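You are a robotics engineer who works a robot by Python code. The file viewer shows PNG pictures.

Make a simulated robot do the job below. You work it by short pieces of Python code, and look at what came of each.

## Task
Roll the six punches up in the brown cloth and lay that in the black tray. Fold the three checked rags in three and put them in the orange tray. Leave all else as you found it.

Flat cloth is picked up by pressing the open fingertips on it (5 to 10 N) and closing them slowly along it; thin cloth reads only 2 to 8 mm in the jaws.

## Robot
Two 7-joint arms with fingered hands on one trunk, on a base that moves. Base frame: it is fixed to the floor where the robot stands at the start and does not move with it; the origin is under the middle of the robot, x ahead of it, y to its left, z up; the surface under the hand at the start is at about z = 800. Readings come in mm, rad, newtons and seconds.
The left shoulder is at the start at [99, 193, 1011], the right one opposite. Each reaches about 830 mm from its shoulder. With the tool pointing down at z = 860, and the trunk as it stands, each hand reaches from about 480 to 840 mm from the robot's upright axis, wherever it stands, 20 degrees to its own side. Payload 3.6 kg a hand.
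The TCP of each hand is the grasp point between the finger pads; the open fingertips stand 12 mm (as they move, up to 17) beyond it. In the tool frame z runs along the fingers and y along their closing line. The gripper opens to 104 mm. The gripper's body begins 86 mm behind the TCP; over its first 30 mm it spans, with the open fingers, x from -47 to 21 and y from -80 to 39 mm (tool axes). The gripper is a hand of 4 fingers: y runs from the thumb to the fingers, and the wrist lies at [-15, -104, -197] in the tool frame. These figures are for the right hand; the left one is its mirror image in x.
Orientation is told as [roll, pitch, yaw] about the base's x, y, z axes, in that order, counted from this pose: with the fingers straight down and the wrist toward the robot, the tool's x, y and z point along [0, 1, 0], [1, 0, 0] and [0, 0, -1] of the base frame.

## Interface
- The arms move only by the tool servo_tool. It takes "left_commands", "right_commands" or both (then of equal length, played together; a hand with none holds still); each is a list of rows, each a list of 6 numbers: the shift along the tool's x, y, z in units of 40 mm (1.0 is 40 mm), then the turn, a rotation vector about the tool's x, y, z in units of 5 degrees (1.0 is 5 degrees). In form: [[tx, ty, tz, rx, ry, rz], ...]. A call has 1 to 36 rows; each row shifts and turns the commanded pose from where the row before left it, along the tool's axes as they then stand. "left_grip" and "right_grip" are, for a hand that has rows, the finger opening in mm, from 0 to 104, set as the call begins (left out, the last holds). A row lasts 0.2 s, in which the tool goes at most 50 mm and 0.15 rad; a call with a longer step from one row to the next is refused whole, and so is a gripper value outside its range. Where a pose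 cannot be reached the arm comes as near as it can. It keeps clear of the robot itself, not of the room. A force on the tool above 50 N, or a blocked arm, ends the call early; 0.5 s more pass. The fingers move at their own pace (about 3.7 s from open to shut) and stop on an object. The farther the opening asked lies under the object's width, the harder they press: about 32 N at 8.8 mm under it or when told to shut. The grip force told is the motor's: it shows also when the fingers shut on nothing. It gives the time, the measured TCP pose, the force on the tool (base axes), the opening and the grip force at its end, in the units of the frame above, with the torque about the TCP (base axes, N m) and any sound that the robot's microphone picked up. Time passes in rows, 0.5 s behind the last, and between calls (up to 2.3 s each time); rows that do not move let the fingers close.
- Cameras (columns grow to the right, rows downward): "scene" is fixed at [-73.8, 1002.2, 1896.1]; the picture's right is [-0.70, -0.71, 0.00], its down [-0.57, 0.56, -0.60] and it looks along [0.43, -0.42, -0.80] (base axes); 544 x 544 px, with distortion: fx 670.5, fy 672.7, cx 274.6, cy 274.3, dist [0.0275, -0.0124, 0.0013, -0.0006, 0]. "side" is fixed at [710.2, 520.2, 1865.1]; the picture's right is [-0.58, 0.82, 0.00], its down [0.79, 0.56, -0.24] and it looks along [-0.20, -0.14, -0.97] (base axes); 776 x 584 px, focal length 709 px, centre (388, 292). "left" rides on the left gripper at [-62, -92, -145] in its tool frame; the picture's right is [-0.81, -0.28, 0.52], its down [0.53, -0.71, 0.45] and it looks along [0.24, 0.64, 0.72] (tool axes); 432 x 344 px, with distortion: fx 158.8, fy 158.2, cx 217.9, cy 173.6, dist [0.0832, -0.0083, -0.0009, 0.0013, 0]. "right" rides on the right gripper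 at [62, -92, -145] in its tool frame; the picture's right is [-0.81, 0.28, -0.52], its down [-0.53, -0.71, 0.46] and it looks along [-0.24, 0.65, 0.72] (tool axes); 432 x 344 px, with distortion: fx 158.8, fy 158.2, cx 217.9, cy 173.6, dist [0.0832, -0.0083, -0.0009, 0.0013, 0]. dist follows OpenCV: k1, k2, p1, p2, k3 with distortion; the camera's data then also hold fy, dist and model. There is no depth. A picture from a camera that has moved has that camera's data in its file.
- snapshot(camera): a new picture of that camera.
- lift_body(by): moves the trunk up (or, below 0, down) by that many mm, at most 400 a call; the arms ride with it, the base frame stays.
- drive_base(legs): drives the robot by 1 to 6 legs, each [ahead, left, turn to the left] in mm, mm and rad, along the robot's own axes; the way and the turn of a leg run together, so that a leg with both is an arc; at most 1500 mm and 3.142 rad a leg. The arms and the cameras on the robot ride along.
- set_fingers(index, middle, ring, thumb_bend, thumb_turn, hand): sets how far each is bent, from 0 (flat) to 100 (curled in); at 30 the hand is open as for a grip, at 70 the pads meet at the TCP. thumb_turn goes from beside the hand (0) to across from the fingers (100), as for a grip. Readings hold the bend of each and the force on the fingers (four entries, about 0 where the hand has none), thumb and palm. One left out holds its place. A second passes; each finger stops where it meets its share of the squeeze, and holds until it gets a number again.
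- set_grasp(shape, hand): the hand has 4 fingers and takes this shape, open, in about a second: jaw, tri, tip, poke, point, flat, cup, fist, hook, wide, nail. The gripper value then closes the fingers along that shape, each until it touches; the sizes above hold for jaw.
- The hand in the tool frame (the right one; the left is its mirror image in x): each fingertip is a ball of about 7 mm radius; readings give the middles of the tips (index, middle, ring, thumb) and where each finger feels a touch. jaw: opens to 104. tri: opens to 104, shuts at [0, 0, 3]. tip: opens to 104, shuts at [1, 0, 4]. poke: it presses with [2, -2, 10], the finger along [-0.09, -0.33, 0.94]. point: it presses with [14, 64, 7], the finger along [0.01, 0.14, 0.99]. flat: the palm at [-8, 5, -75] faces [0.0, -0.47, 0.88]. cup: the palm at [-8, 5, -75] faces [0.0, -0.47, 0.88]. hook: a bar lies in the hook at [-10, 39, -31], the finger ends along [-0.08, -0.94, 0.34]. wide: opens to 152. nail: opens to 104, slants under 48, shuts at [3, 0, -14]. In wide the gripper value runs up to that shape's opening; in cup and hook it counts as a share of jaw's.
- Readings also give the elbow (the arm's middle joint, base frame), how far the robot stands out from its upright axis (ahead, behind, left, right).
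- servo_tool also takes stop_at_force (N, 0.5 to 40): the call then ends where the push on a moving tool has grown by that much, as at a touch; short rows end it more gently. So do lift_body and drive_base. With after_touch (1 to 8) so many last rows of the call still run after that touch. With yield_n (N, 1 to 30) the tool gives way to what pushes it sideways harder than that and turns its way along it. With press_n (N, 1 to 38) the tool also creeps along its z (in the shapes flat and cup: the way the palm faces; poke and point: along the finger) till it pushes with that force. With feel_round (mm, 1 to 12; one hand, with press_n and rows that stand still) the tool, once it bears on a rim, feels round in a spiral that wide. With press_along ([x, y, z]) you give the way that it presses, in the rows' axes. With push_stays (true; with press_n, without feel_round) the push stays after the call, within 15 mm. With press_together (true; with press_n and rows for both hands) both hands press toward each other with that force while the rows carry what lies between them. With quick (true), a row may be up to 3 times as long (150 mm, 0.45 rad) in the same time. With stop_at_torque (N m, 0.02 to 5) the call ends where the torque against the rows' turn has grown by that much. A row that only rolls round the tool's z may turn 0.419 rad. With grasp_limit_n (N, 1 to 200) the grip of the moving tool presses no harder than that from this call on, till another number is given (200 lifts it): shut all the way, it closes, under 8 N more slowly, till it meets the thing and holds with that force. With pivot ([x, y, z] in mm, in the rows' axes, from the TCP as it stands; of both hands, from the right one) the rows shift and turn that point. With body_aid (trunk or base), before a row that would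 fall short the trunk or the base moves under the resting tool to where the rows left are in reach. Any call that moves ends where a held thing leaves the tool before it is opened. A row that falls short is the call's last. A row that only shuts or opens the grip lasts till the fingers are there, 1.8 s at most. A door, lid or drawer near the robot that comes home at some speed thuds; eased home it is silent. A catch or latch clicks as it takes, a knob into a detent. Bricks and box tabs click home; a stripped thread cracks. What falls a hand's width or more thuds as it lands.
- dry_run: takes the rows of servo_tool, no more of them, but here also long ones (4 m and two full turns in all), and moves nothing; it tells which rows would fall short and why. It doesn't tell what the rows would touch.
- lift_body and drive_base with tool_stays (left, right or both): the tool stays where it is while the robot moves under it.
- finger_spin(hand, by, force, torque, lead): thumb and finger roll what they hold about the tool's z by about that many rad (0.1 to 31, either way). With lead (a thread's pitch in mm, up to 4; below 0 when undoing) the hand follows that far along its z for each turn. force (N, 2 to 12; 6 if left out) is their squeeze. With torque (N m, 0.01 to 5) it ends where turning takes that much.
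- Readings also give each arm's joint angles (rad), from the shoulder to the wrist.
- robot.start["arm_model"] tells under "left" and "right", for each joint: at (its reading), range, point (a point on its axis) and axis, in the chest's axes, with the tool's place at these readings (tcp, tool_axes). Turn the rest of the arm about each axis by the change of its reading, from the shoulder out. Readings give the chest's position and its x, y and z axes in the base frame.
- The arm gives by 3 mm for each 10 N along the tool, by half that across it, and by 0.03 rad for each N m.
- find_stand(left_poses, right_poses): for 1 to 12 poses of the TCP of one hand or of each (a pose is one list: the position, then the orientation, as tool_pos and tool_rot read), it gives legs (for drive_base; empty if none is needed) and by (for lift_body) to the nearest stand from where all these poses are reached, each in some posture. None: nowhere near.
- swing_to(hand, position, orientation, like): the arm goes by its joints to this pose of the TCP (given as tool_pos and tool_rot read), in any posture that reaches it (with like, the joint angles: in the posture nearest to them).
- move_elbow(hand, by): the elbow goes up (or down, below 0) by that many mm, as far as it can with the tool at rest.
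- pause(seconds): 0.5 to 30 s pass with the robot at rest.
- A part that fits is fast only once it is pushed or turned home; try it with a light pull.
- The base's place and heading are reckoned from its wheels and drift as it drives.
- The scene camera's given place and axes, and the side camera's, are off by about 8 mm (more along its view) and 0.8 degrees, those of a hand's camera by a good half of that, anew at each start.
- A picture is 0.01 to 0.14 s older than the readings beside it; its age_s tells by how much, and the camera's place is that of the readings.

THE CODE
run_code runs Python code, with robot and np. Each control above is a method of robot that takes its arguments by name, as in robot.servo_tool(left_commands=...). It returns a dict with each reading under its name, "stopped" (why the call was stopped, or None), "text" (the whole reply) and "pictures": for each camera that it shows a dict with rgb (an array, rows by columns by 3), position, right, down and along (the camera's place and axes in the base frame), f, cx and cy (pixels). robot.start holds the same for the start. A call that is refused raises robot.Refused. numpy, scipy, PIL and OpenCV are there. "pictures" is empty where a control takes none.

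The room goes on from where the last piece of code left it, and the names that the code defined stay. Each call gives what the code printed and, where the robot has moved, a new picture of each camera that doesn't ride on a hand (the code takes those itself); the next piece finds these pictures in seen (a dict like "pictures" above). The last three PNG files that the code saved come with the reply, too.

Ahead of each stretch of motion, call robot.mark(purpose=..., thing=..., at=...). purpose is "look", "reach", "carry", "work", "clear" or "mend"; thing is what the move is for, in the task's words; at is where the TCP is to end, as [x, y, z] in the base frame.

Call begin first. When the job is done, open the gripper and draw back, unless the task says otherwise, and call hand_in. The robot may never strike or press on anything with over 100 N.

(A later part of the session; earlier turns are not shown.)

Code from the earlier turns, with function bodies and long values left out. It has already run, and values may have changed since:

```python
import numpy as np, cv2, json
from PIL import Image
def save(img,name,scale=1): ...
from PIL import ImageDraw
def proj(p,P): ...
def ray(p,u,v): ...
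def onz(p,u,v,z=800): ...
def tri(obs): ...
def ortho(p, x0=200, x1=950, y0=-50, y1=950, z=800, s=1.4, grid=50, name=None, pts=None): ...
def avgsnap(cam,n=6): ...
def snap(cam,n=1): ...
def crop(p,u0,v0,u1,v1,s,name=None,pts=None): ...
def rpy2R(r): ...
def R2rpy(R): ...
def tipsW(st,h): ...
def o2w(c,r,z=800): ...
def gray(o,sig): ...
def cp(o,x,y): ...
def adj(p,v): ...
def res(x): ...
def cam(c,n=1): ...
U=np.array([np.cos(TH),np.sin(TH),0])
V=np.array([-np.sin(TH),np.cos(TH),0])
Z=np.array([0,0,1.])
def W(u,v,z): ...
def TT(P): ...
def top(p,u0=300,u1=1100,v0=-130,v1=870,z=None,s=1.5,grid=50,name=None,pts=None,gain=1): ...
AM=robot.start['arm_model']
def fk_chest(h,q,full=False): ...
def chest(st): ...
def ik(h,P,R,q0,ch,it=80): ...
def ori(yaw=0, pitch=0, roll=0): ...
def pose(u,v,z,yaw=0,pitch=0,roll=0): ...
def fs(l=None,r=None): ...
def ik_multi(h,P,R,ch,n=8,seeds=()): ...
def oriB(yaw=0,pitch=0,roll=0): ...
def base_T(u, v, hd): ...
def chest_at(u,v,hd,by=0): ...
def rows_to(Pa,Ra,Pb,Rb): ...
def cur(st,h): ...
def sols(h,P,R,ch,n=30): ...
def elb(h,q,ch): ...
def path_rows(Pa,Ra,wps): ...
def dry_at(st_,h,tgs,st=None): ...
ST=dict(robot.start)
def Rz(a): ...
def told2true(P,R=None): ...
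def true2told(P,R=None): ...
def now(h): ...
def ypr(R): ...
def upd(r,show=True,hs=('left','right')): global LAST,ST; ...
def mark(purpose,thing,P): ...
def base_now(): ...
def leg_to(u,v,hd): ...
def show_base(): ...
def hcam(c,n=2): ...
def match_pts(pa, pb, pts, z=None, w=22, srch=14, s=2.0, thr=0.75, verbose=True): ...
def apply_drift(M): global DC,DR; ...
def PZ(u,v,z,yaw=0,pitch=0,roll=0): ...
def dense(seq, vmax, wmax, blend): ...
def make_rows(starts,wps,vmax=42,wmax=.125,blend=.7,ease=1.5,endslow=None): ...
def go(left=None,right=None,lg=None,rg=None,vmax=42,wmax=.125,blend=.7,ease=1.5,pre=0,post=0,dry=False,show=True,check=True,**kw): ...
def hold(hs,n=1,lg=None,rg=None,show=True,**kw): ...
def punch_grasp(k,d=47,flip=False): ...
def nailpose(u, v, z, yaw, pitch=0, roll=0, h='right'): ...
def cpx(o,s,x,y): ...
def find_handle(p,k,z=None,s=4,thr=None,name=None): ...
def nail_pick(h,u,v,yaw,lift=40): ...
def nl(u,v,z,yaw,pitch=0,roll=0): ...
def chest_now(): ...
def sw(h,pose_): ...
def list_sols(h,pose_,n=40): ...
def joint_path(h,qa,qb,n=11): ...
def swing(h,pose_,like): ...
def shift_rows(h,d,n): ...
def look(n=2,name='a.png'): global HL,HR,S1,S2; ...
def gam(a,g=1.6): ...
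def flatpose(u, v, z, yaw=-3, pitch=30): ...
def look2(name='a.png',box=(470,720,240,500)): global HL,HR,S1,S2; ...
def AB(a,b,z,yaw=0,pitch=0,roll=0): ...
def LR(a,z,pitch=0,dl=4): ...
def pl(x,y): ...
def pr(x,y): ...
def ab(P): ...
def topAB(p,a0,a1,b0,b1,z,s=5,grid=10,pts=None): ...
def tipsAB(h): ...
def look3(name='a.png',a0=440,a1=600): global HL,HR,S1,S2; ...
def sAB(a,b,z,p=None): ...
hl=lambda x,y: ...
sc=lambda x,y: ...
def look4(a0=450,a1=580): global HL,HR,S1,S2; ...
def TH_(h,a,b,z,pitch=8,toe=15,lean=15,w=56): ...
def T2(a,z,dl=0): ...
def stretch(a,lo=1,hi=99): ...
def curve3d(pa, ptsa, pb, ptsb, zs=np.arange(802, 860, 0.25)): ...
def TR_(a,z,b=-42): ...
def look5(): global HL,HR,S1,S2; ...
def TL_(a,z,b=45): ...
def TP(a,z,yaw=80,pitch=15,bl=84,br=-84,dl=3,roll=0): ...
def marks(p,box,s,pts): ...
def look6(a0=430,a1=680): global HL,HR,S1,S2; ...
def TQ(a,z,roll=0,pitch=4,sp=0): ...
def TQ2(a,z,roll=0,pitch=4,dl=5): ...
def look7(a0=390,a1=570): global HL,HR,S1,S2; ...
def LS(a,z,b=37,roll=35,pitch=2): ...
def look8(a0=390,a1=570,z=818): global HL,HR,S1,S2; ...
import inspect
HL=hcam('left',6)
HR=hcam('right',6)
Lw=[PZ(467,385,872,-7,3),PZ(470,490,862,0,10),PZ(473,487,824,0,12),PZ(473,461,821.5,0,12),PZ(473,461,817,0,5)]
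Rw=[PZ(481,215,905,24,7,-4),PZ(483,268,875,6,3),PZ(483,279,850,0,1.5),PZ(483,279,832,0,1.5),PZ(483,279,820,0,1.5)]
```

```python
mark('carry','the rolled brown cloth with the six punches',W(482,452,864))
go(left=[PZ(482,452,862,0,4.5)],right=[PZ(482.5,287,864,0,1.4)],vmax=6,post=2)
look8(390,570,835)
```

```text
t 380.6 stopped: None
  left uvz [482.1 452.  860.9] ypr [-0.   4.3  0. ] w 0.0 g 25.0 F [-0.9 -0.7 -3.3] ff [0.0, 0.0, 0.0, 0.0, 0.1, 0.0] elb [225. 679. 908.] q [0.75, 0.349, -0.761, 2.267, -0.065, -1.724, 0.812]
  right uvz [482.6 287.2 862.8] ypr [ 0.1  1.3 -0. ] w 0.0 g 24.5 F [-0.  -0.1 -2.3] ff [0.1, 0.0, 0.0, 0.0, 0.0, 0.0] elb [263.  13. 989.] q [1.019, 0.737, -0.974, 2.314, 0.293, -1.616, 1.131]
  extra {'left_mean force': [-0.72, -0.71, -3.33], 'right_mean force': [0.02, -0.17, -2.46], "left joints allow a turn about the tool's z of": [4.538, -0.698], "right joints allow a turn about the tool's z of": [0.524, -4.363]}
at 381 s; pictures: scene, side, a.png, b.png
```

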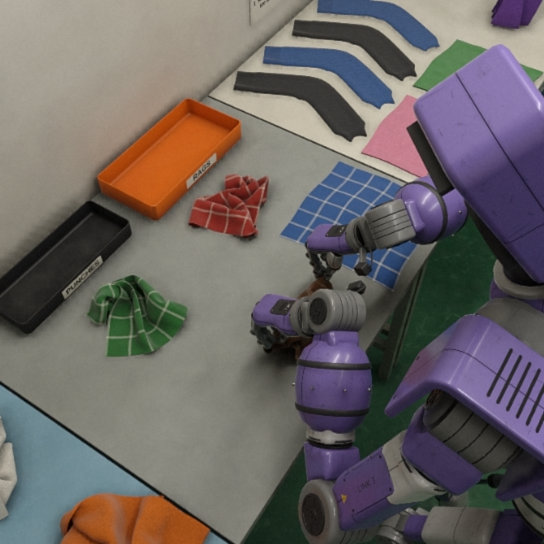

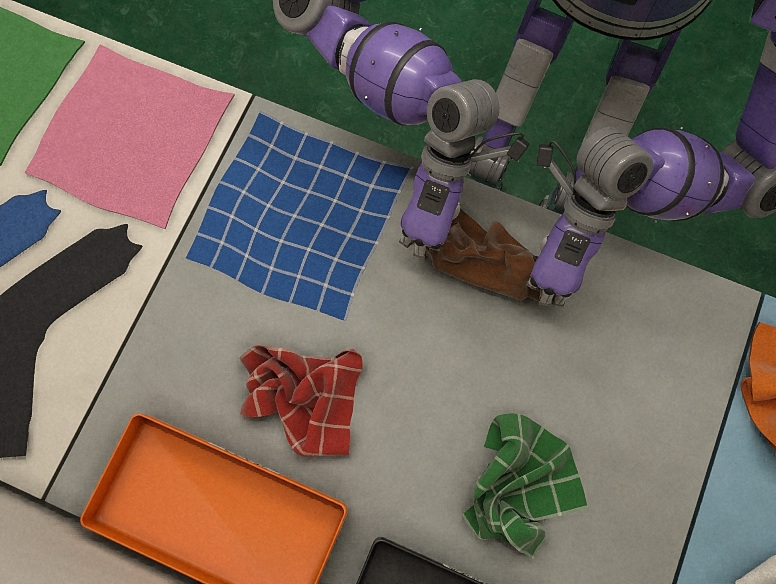

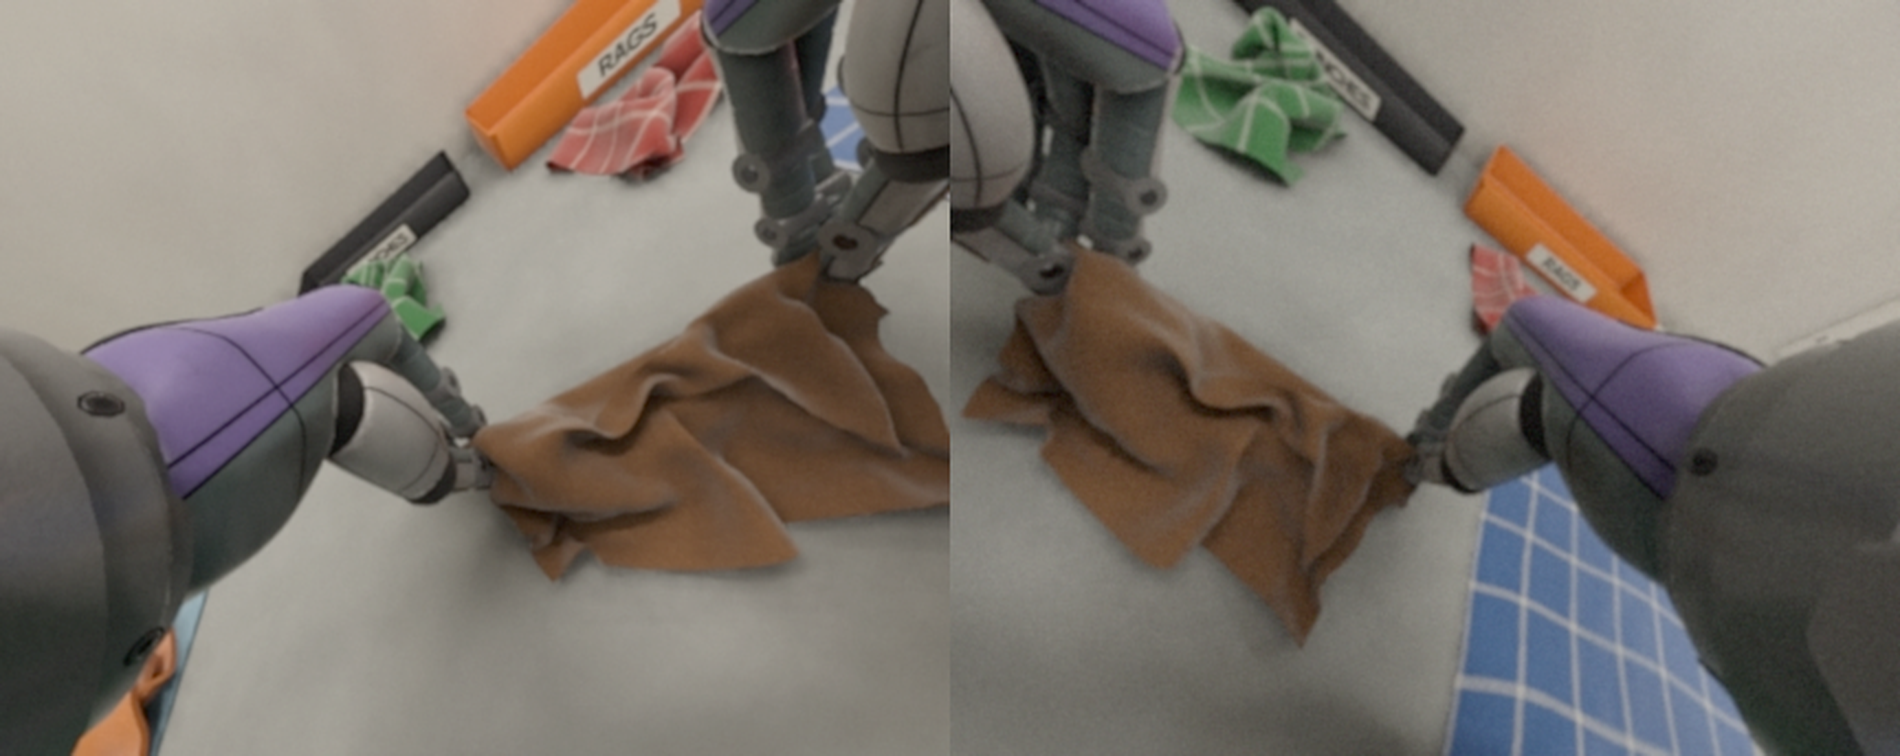

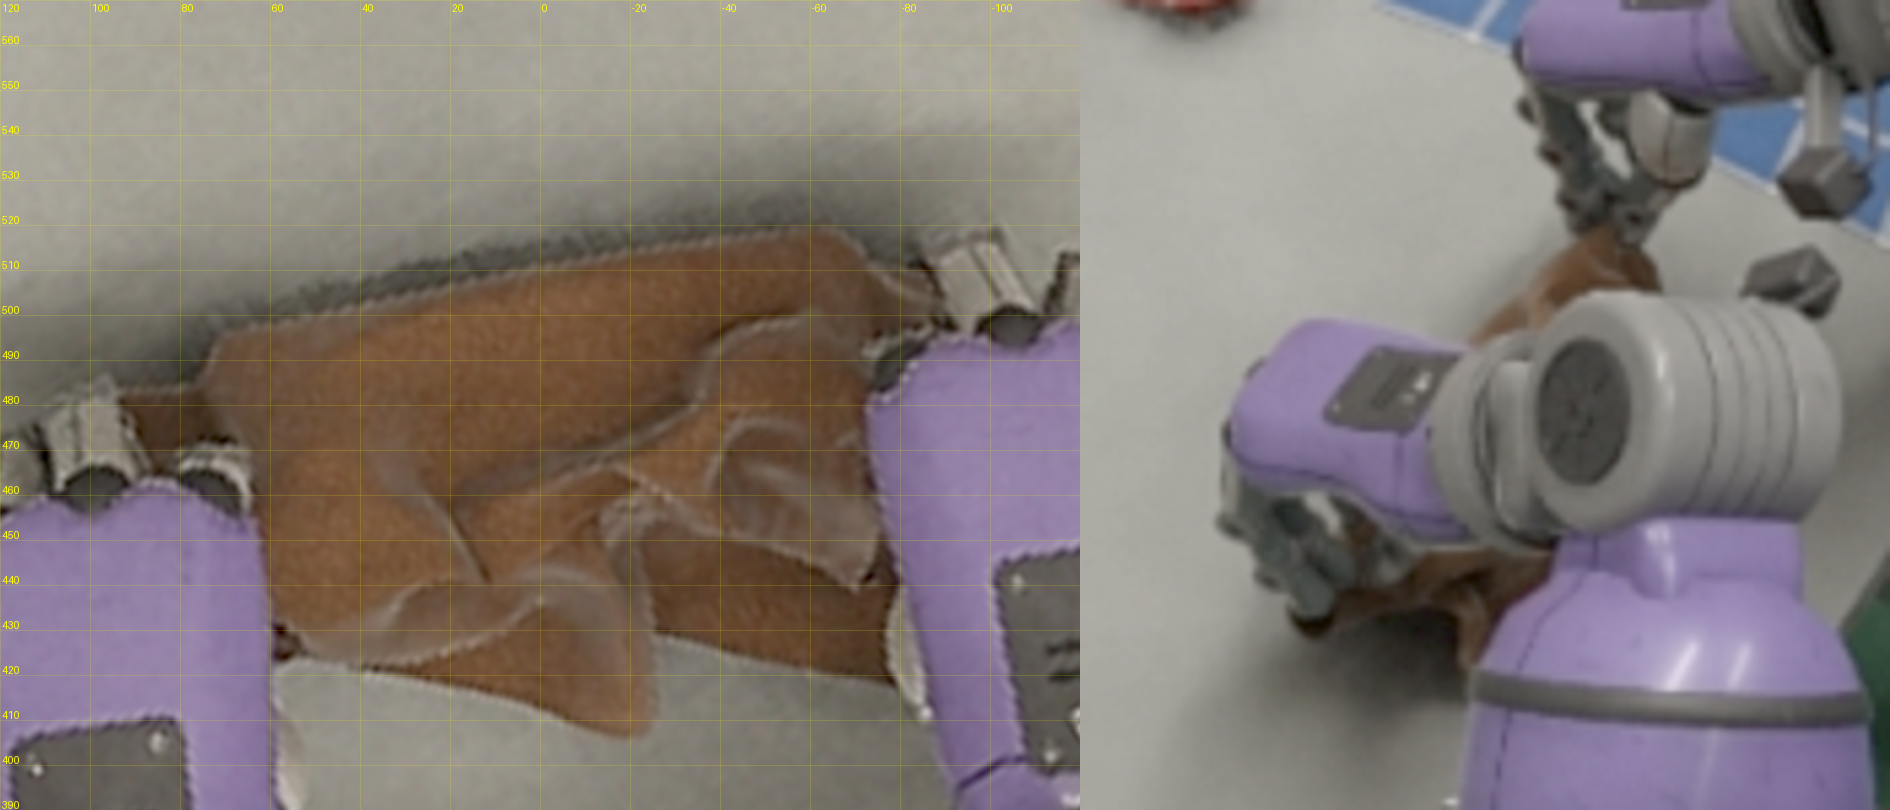

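```python
mark('carry','the rolled brown cloth with the six punches',W(482,452,882))
HLp,HRp=HL,HR
go(left=[PZ(482,452,880,0,4.5)],right=[PZ(482.5,287,884,0,1.4)],vmax=7,post=3)
look8(390,570,855)
```

```text
t 382.7 stopped: None
  left uvz [482.  451.7 880.3] ypr [-0.   4.6 -0.4] w 0.0 g 25.6 F [-0.8 -0.8 -3.5] ff [0.0, 0.0, 0.0, 0.0, 0.0, 0.0] elb [233. 674. 910.] q [0.778, 0.332, -0.744, 2.304, -0.047, -1.782, 0.796]
  right uvz [482.1 286.3 884.4] ypr [ 0.1  1.3 -0. ] w 0.0 g 25.0 F [-0.2  0.  -3.2] ff [0.0, 0.0, 0.0, 0.0, 0.0, 0.0] elb [270.  14. 994.] q [1.054, 0.731, -0.941, 2.351, 0.344, -1.676, 1.122]
  extra {'left_mean force': [-0.73, -0.9, -3.43], 'right_mean force': [-0.32, -0.01, -3.32], "left joints allow a turn about the tool's z of": [4.538, -0.698], "right joints allow a turn about the tool's z of": [0.349, -4.363]}
at 383 s; pictures: scene, side, a.png, b.png
```

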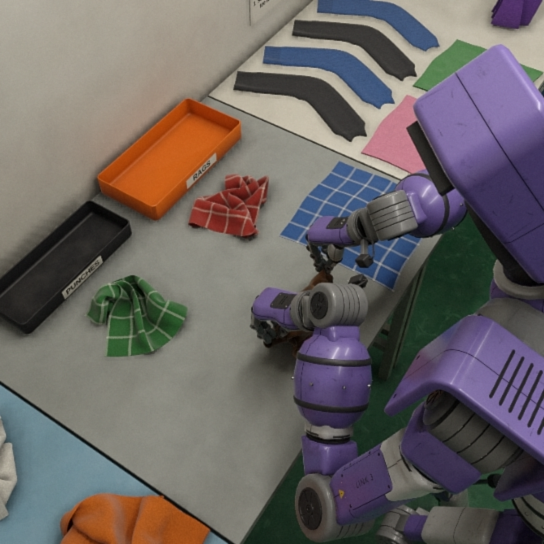

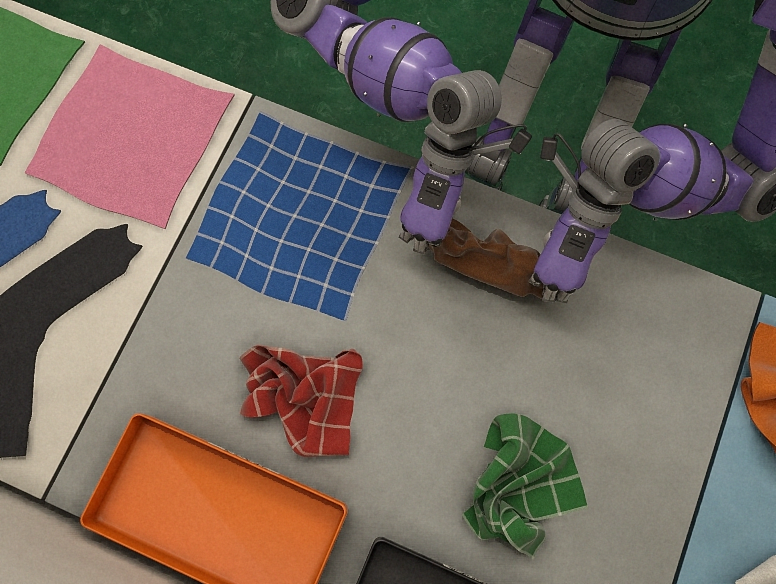

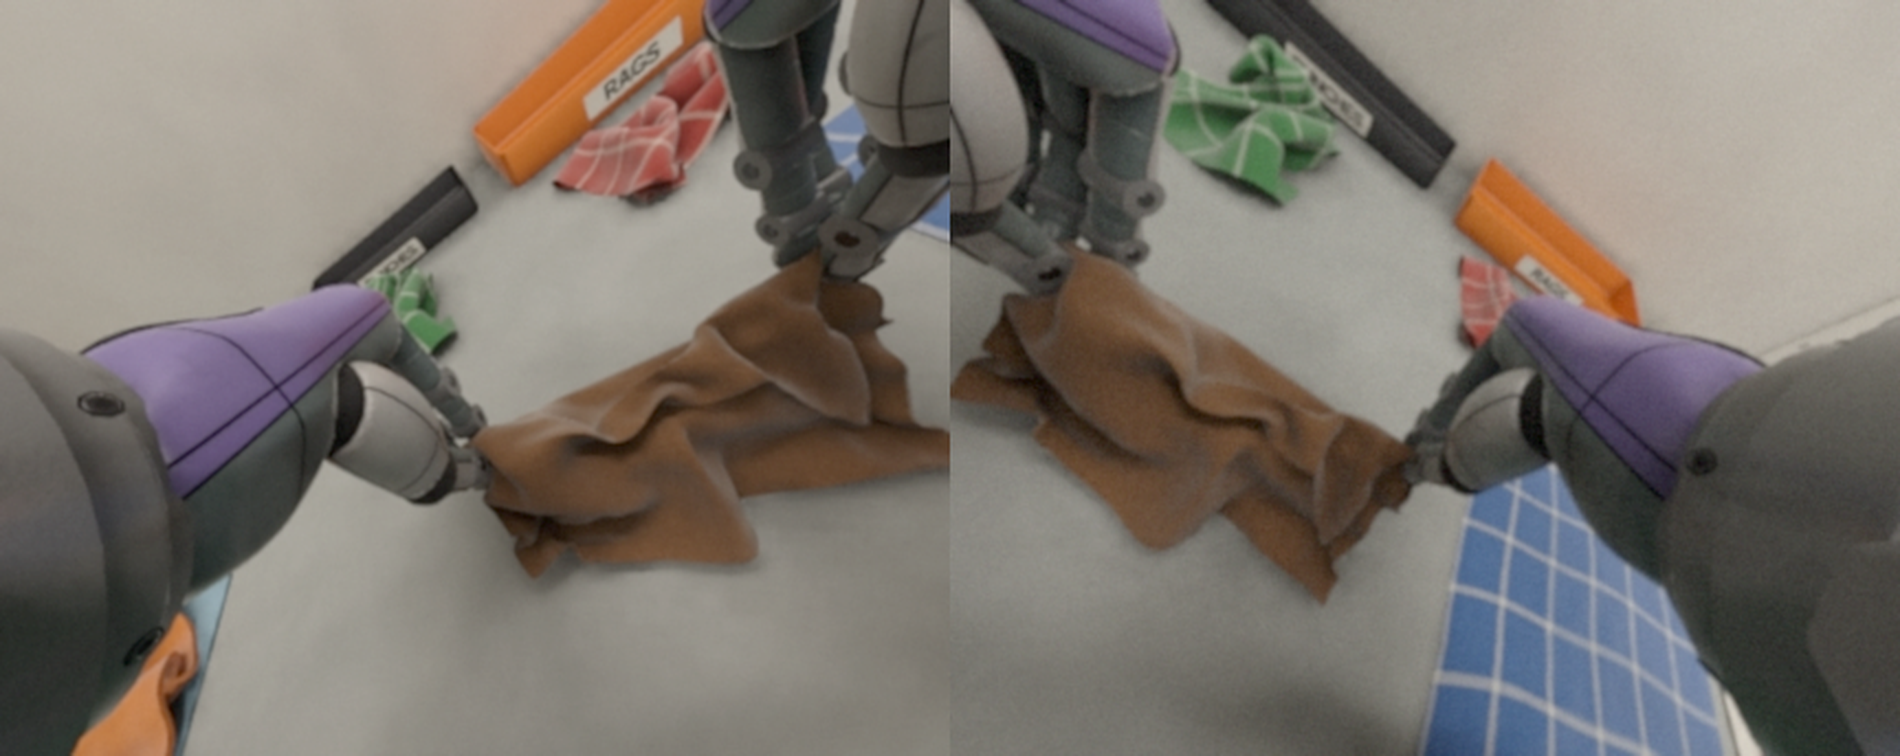

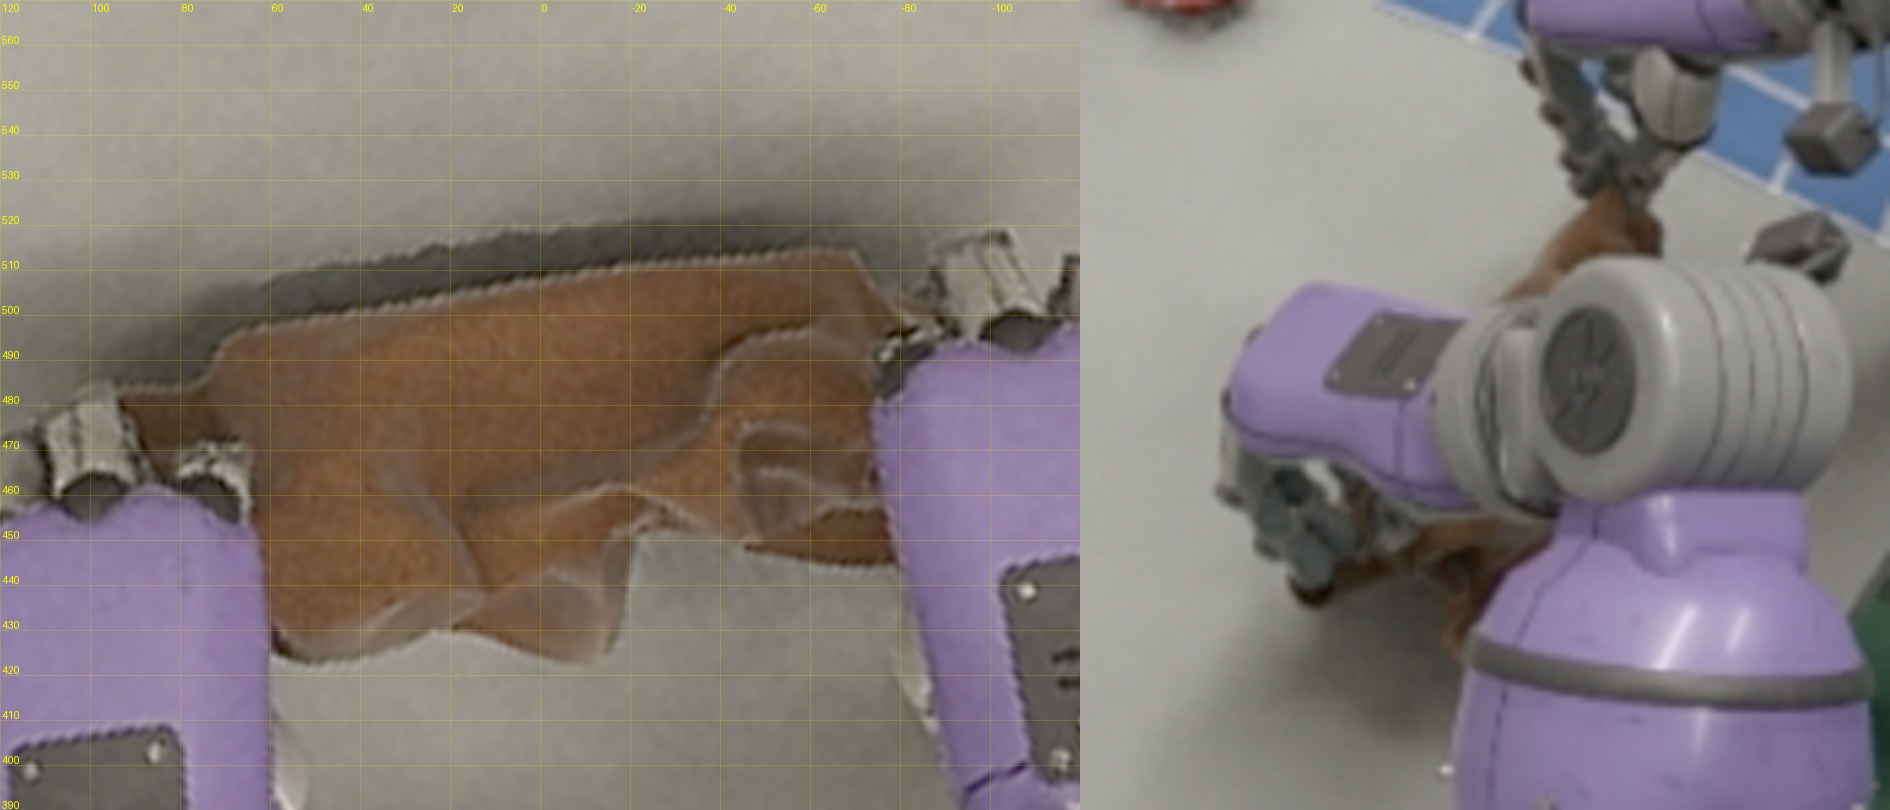

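```python
def plist(p):
    P,R=true2told(*p);return [float(x) for x in np.r_[P,R2rpy(R)]]
show_base()
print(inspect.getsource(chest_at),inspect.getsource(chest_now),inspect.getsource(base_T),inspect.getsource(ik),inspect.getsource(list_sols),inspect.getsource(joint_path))
for pit in (4,12,20):
    x=robot.find_stand(left_poses=[plist(PZ(985,615,930,0,pit)),plist(PZ(985,615,865,0,pit)),plist(PZ(940,620,825,0,pit))],right_poses=[plist(PZ(985,449,930,0,pit)),plist(PZ(985,449,865,0,pit)),plist(PZ(940,444,825,0,pit))])
    print(pit,x and x['text'])
S1=cam('side',3);S2=cam('scene',4)
save(np.hstack([top(S2,860,1060,350,720,z=840,s=2.5,grid=20,gain=1.8),top(S2,860,1060,350,720,z=803,s=2.5,grid=20,gain=1.8)]),'a.png')
```

```text
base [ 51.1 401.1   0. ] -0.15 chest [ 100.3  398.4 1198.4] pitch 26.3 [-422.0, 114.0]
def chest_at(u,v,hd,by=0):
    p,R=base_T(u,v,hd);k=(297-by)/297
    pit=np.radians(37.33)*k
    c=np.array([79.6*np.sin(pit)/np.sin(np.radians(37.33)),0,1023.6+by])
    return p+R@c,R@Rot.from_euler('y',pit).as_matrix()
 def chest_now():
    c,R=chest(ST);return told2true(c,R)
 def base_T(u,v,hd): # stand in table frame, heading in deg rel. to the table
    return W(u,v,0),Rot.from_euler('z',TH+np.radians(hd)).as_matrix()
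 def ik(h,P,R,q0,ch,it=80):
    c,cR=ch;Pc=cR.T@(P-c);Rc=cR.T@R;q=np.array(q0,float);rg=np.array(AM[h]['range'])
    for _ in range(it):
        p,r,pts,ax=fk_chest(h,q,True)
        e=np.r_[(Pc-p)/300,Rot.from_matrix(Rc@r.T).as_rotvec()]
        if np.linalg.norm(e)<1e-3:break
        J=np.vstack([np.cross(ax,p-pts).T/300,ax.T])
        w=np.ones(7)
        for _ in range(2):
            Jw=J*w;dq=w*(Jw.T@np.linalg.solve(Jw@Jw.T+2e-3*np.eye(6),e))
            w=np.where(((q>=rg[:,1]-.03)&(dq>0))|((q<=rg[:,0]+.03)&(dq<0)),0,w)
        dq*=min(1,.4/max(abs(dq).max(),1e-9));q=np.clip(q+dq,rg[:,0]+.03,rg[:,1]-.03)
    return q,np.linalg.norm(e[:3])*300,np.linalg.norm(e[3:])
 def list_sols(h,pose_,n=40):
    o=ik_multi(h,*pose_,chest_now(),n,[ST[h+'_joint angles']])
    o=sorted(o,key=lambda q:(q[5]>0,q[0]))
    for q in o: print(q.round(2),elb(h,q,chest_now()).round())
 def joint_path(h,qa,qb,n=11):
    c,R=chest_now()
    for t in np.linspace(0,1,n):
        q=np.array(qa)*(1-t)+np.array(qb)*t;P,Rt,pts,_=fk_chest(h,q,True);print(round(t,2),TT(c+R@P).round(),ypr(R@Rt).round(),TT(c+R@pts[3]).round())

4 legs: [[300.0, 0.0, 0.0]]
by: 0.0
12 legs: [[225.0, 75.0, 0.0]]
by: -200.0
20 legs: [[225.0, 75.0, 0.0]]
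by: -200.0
at 383 s; pictures: scene, side, a.png
```

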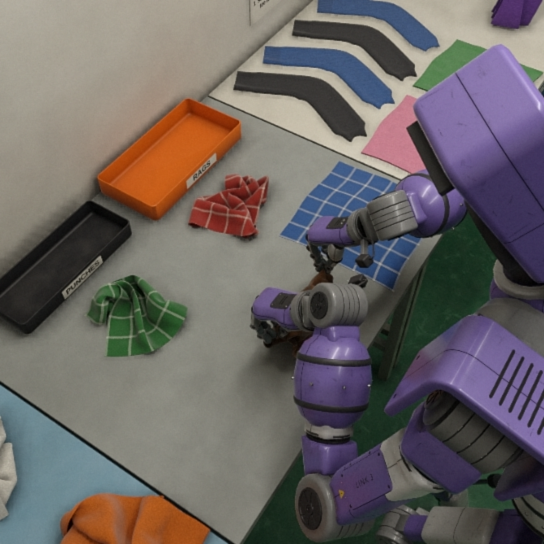

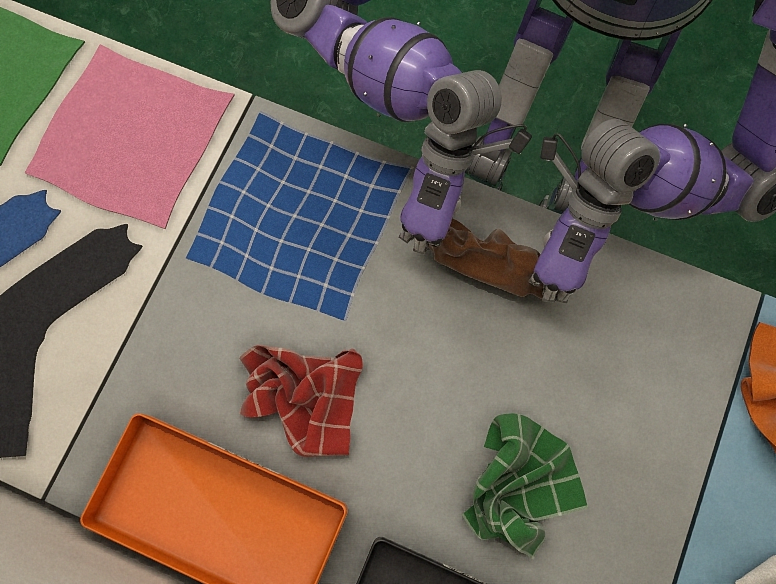

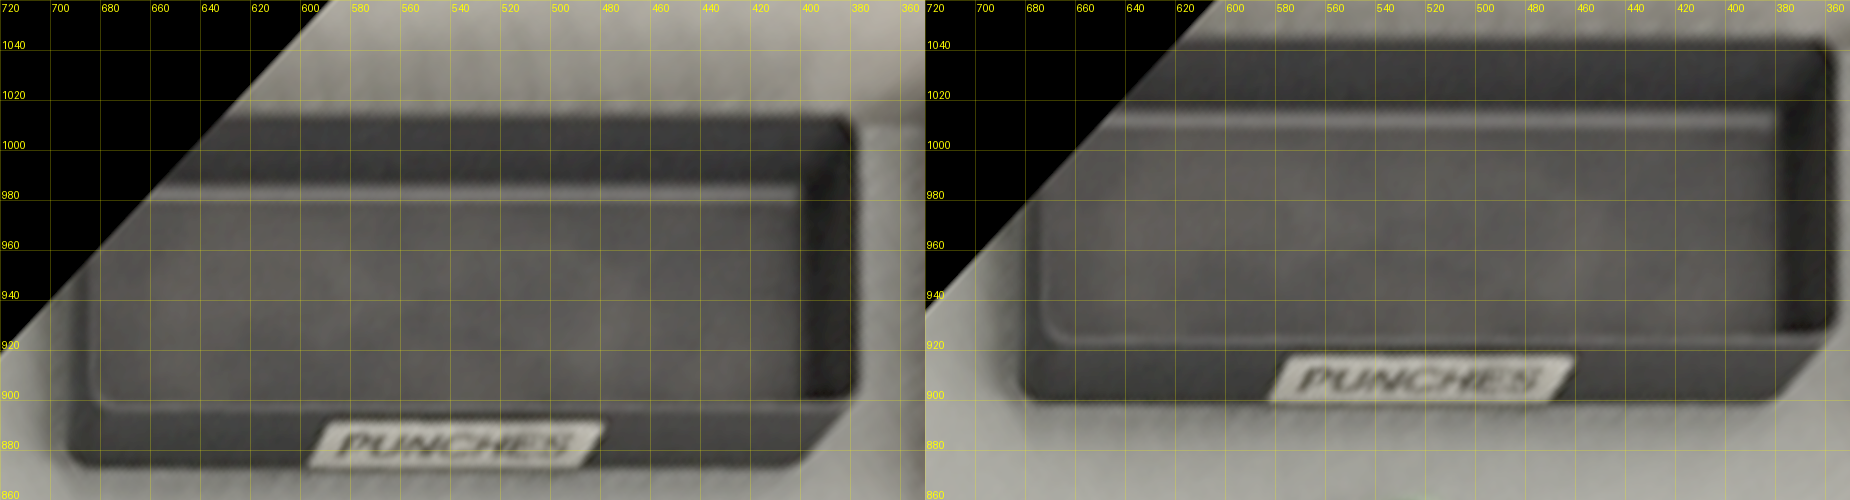

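```python
def sw_at(ch,h,pose_):
    c,R=ch;S=c+R@np.array(AM[h]['point'][1]);P,Rt=pose_
    w=P+Rt@np.array([15 if h=='left' else -15,-104,-197]);return np.linalg.norm(w-S)
for bu in (170,200):
  for by in (60,0,-50,-100):
    ch=chest_at(bu,532,0,by)
    print(bu,by,TT(ch[0]).round(),TT(ch[0]+ch[1]@np.array(AM['left']['point'][1])).round(),[[round(sw_at(ch,'left',PZ(u,615,z,0,p))) for p in(4,15,25,35)] for u,z in((980,930),(980,865),(940,825))])
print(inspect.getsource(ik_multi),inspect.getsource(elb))
print(np.array(AM['left']['range']),np.array(AM['right']['range']))
```

```text
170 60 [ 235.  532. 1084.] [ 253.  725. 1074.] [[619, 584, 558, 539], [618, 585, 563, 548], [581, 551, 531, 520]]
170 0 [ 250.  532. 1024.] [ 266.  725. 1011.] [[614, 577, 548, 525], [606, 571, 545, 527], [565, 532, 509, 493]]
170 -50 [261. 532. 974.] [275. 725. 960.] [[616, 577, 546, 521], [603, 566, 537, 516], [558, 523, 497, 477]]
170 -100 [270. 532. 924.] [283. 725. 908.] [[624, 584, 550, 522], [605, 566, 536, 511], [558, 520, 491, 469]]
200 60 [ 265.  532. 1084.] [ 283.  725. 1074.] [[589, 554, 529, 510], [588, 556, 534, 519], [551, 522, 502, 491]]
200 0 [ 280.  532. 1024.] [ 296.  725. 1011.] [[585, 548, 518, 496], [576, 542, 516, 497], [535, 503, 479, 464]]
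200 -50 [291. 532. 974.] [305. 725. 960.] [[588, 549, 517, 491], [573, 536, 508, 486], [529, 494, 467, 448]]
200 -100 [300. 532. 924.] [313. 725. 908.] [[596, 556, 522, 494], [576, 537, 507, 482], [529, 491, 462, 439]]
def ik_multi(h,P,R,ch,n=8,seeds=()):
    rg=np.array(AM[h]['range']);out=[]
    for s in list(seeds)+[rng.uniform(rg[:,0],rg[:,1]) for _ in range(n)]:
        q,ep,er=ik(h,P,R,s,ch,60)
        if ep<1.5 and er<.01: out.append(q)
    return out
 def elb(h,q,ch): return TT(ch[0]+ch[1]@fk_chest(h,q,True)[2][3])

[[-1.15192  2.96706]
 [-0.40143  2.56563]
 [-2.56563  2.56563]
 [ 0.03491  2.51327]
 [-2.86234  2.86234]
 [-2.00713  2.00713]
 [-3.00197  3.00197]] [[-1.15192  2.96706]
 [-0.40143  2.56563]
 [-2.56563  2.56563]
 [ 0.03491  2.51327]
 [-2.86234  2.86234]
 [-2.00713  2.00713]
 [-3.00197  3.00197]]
at 383 s; pictures: none, as the robot has not moved
```

```python
mark('carry','the rolled brown cloth with the six punches',W(940,615,825))
Lw=[PZ(520,458,935,0,6),PZ(770,484,952,0,13)];Rw=[PZ(520,292,939,0,3),PZ(770,318,956,0,11)]
print([round(sw(h,p)) for h,p in(('left',Lw[-1]),('right',Rw[-1]))])
go(left=Lw,right=Rw,vmax=24,ease=3,post=2)
look()
```

```text
[519, 525]
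t 386.9 stopped: None
  left uvz [770.1 485.1 951.9] ypr [ 0.1 12.7  0.1] w 0.0 g 24.9 F [-1.2 -1.1 -3.4] ff [0.0, 0.1, 0.1, 0.0, 0.0, 0.0] elb [ 385.  633. 1029.] q [1.414, 0.19, -0.632, 1.265, 0.211, -1.232, 0.559]
  right uvz [770.8 318.  956.7] ypr [-0.1 11.1 -0.3] w 0.0 g 24.8 F [-0.8  0.1 -3.3] ff [0.0, 0.0, 0.0, 0.1, 0.1, 0.0] elb [ 399.  142. 1068.] q [1.564, 0.279, -0.911, 1.223, 0.407, -1.203, 0.724]
  extra {'left_mean force': [-0.73, -1.14, -3.39], 'right_mean force': [-0.57, -0.07, -3.17], "left joints allow a turn about the tool's z of": [1.222, -0.698], "right joints allow a turn about the tool's z of": [1.222, -1.222]}
at 388 s; pictures: scene, side, a.png
```

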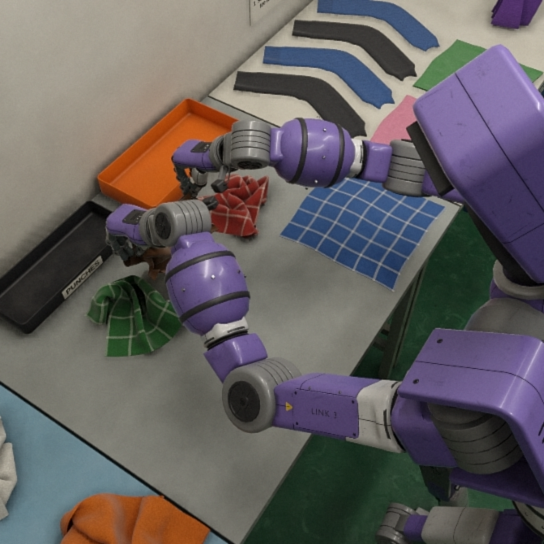

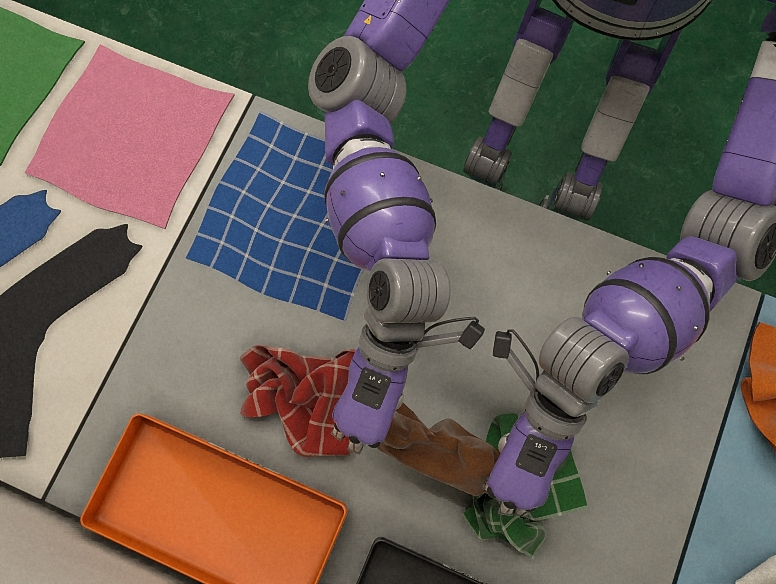

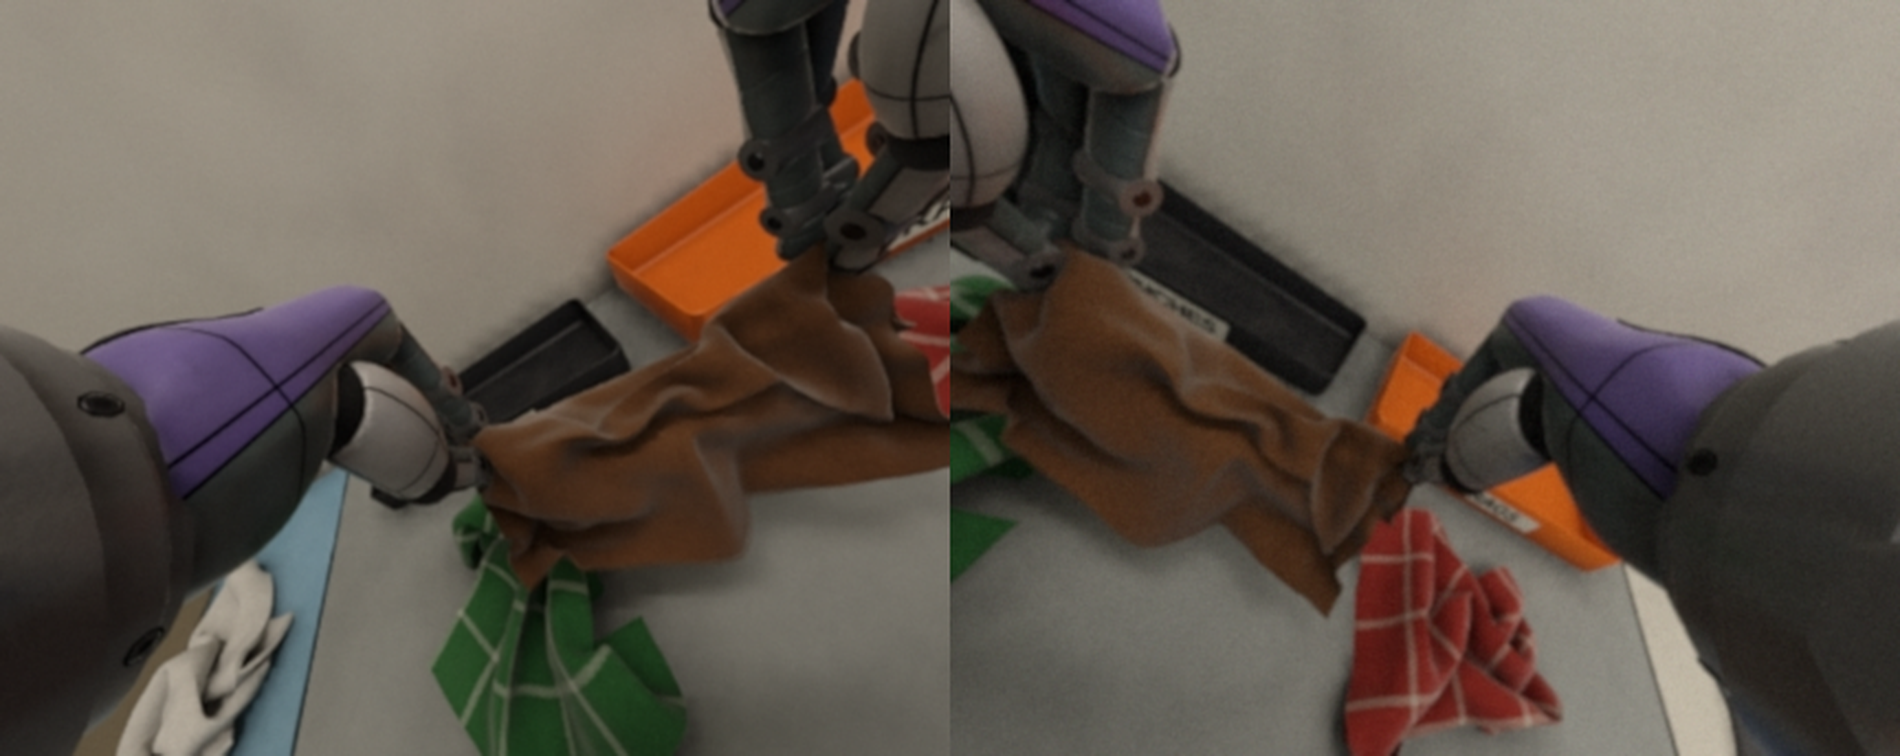

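```python
def t2(l,r):
    o=tri([(HL,l[0]/2.2,l[1]/2.2),(HR,(r[0]-950)/2.2,r[1]/2.2)])
    return (TT(o[0]).round(),np.round(o[1],1)) if isinstance(o,tuple) else TT(o).round()
print(t2((742,555),(1165,546)),t2((748,492),(1222,523)),t2((890,418),(1327,552)),t2((575,557),(1003,435)))
r=upd(robot.lift_body(by=-150,tool_stays='both'))
show_base()
look()
```

```text
(array([726., 403., 820.]), array([1.3, 1.3])) (array([736., 385., 859.]), array([0.7, 0.7])) (array([735., 327., 877.]), array([0.4, 0.4])) (array([721., 469., 899.]), array([1.7, 1.7]))
t 391.2 stopped: None
  left uvz [770.2 485.1 952.2] ypr [ 0.2 12.8  0.1] w 0.0 g 25.2 F [-0.9 -1.  -3.3] ff [0.0, 0.1, 0.0, 0.1, 0.0, 0.0] elb [438. 630. 942.] q [1.78, 0.175, -0.545, 1.41, 0.29, -1.578, 0.499]
  right uvz [770.1 318.2 957.6] ypr [-0.  11.2 -0.2] w 0.0 g 24.8 F [-0.8  0.1 -3.5] ff [0.1, 0.1, 0.1, 0.1, 0.0, 0.0] elb [444. 139. 984.] q [1.929, 0.283, -0.806, 1.361, 0.518, -1.522, 0.667]
base [ 51.  401.1   0. ] -0.15 chest [ 127.9  398.5 1055.6] pitch 35.7 [-272.0, 264.0]
at 392 s; pictures: scene, side, a.png
```

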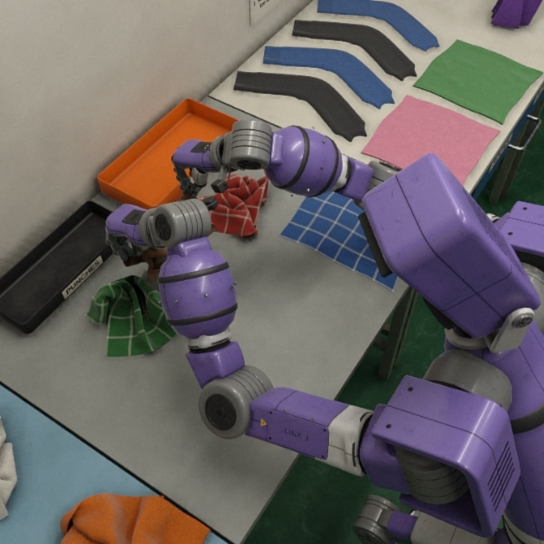

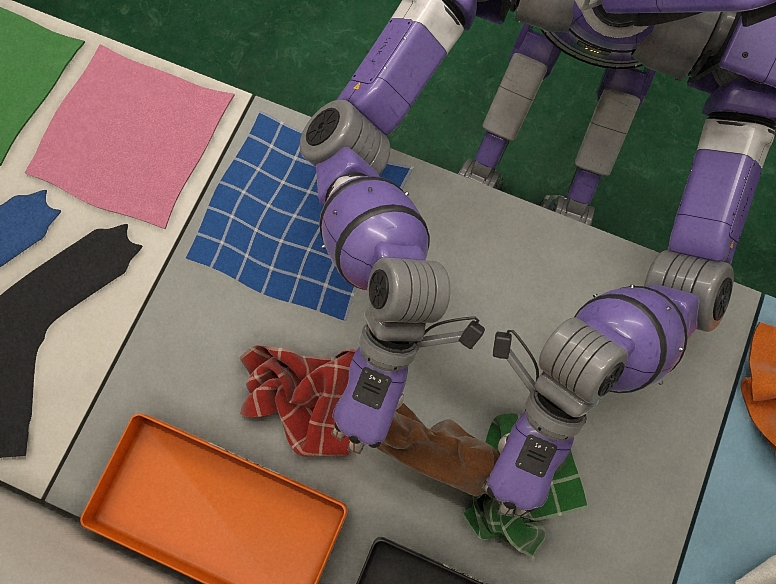

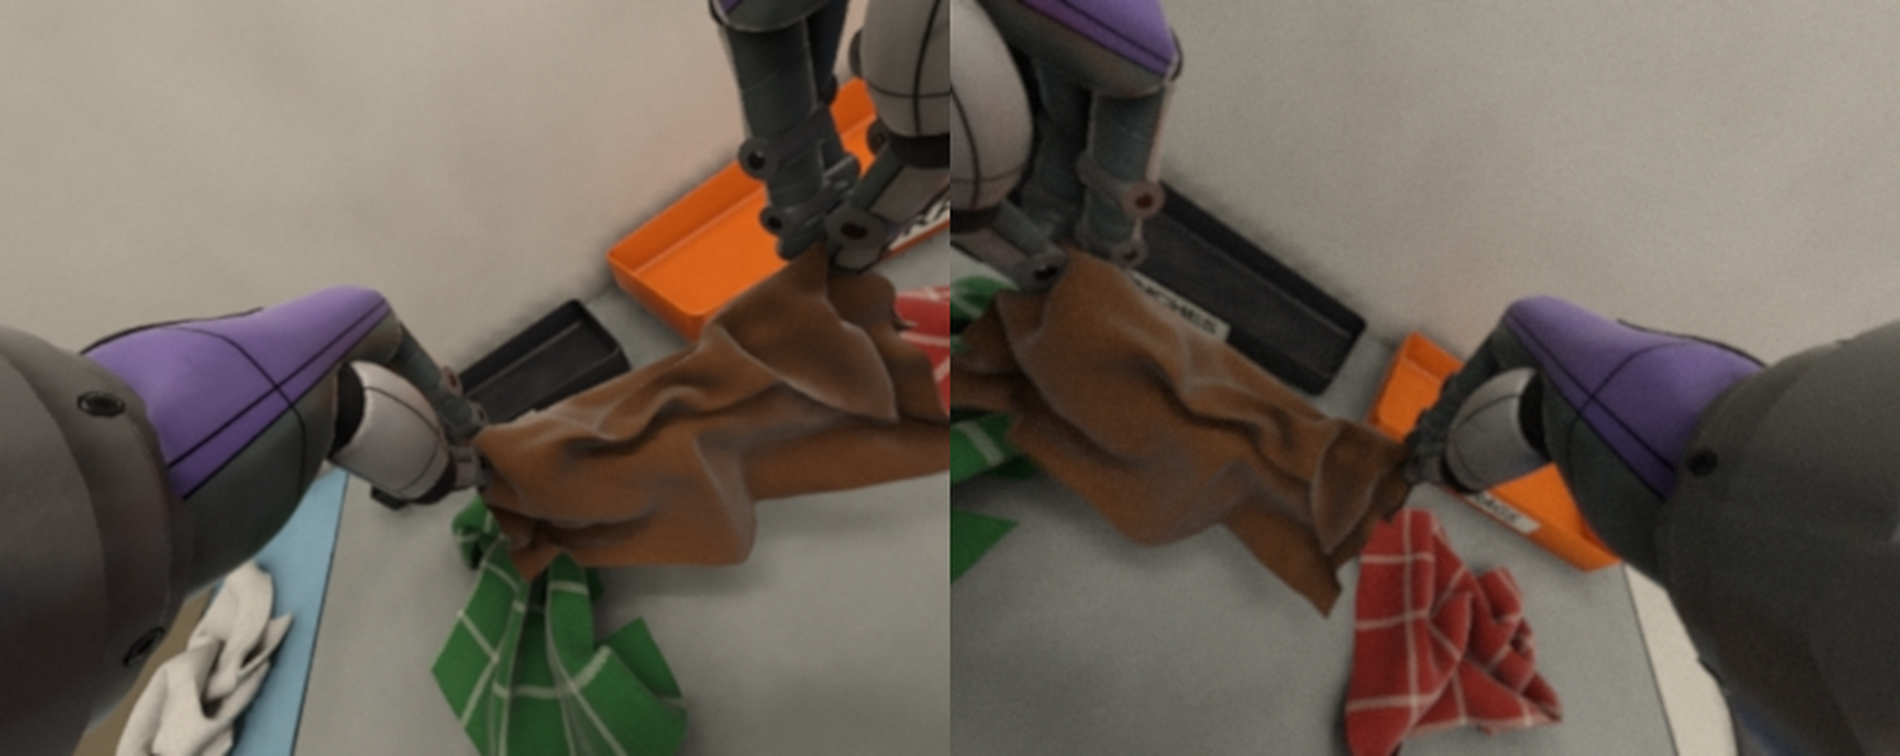

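```python
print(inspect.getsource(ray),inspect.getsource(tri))
HL=hcam('left',5);HR=hcam('right',5);S2=cam('scene',4)
def onu(p,x,y,u):
    o,d_=np.array(p['position']),ray(p,x,y)
    if isinstance(d_,tuple): o,d_=d_
    t=(u-TT(o)[0])/(d_@U);return TT(o+t*d_).round()
for nm,p,x,y in(('Rcorner',HR,(1328-950)/2.2,615/2.2),('mid R',HR,(1150-950)/2.2,546/2.2),('junction',HR,(1222-950)/2.2,523/2.2),('edge L in R',HR,(1008-950)/2.2,440/2.2),('left ear',HL,527/2.2,582/2.2),('mid L',HL,742/2.2,563/2.2),('edge',HL,948/2.2,475/2.2)):
    print(nm,[onu(p,x,y,u) for u in(715,725,735,745)])
def front(p,u,v0,v1,z0,z1,s=4,gain=1.7):
    H=int((z1-z0)*s);Wd=int((v1-v0)*s)
    zs=z1-(np.arange(H)+.5)/s; vs=v1-(np.arange(Wd)+.5)/s
    ZZ,Y=np.meshgrid(zs,vs,indexing='ij')
    uv=proj(p,u*U+Y[...,None]*V+ZZ[...,None]*Z).astype(np.float32)
    im=Image.fromarray(gam(cv2.remap(p['rgb'],uv[...,0],uv[...,1],cv2.INTER_CUBIC),gain));d_=ImageDraw.Draw(im,'RGBA')
    for x in np.arange(np.ceil(z0/20)*20,z1+1,20):
        r=(z1-x)*s; d_.line([0,r,Wd,r],fill=(255,255,0,50)); d_.text((2,r-11),str(int(x)),fill=(255,255,0,255))
    for y in np.arange(np.ceil(v0/20)*20,v1+1,20):
        c=(v1-y)*s; d_.line([c,0,c,H],fill=(255,255,0,50)); d_.text((c+2,2),str(int(y)),fill=(255,255,0,255))
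    return np.array(im)
save(np.hstack([front(HL,732,290,510,790,970),front(HR,732,290,510,790,970)]),'a.png')
save(gam(crop(S2,90,200,200,330,7),1.6),'b.png')
```

```text
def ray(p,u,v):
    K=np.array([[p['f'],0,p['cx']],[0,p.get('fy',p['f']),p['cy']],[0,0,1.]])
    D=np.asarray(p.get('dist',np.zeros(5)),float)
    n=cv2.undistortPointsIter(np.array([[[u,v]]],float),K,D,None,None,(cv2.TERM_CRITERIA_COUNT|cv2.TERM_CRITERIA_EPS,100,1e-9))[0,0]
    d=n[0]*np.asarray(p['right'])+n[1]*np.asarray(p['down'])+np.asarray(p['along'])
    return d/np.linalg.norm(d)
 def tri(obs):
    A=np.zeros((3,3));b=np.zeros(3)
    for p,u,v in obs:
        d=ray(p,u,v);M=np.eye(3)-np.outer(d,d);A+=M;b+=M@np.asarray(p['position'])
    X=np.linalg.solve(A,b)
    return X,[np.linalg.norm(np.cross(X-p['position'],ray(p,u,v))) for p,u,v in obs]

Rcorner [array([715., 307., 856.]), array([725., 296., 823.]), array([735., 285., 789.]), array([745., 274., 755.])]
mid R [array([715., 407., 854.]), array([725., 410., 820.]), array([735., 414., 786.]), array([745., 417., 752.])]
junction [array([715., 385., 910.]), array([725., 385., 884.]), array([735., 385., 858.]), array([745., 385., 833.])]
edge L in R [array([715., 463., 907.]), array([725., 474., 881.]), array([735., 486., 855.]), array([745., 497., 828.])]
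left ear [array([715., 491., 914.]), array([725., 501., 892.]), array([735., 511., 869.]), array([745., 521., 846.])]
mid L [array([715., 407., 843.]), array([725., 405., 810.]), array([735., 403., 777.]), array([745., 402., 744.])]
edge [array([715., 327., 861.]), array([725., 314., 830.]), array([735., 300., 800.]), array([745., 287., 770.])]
at 392 s; pictures: a.png, b.png
```

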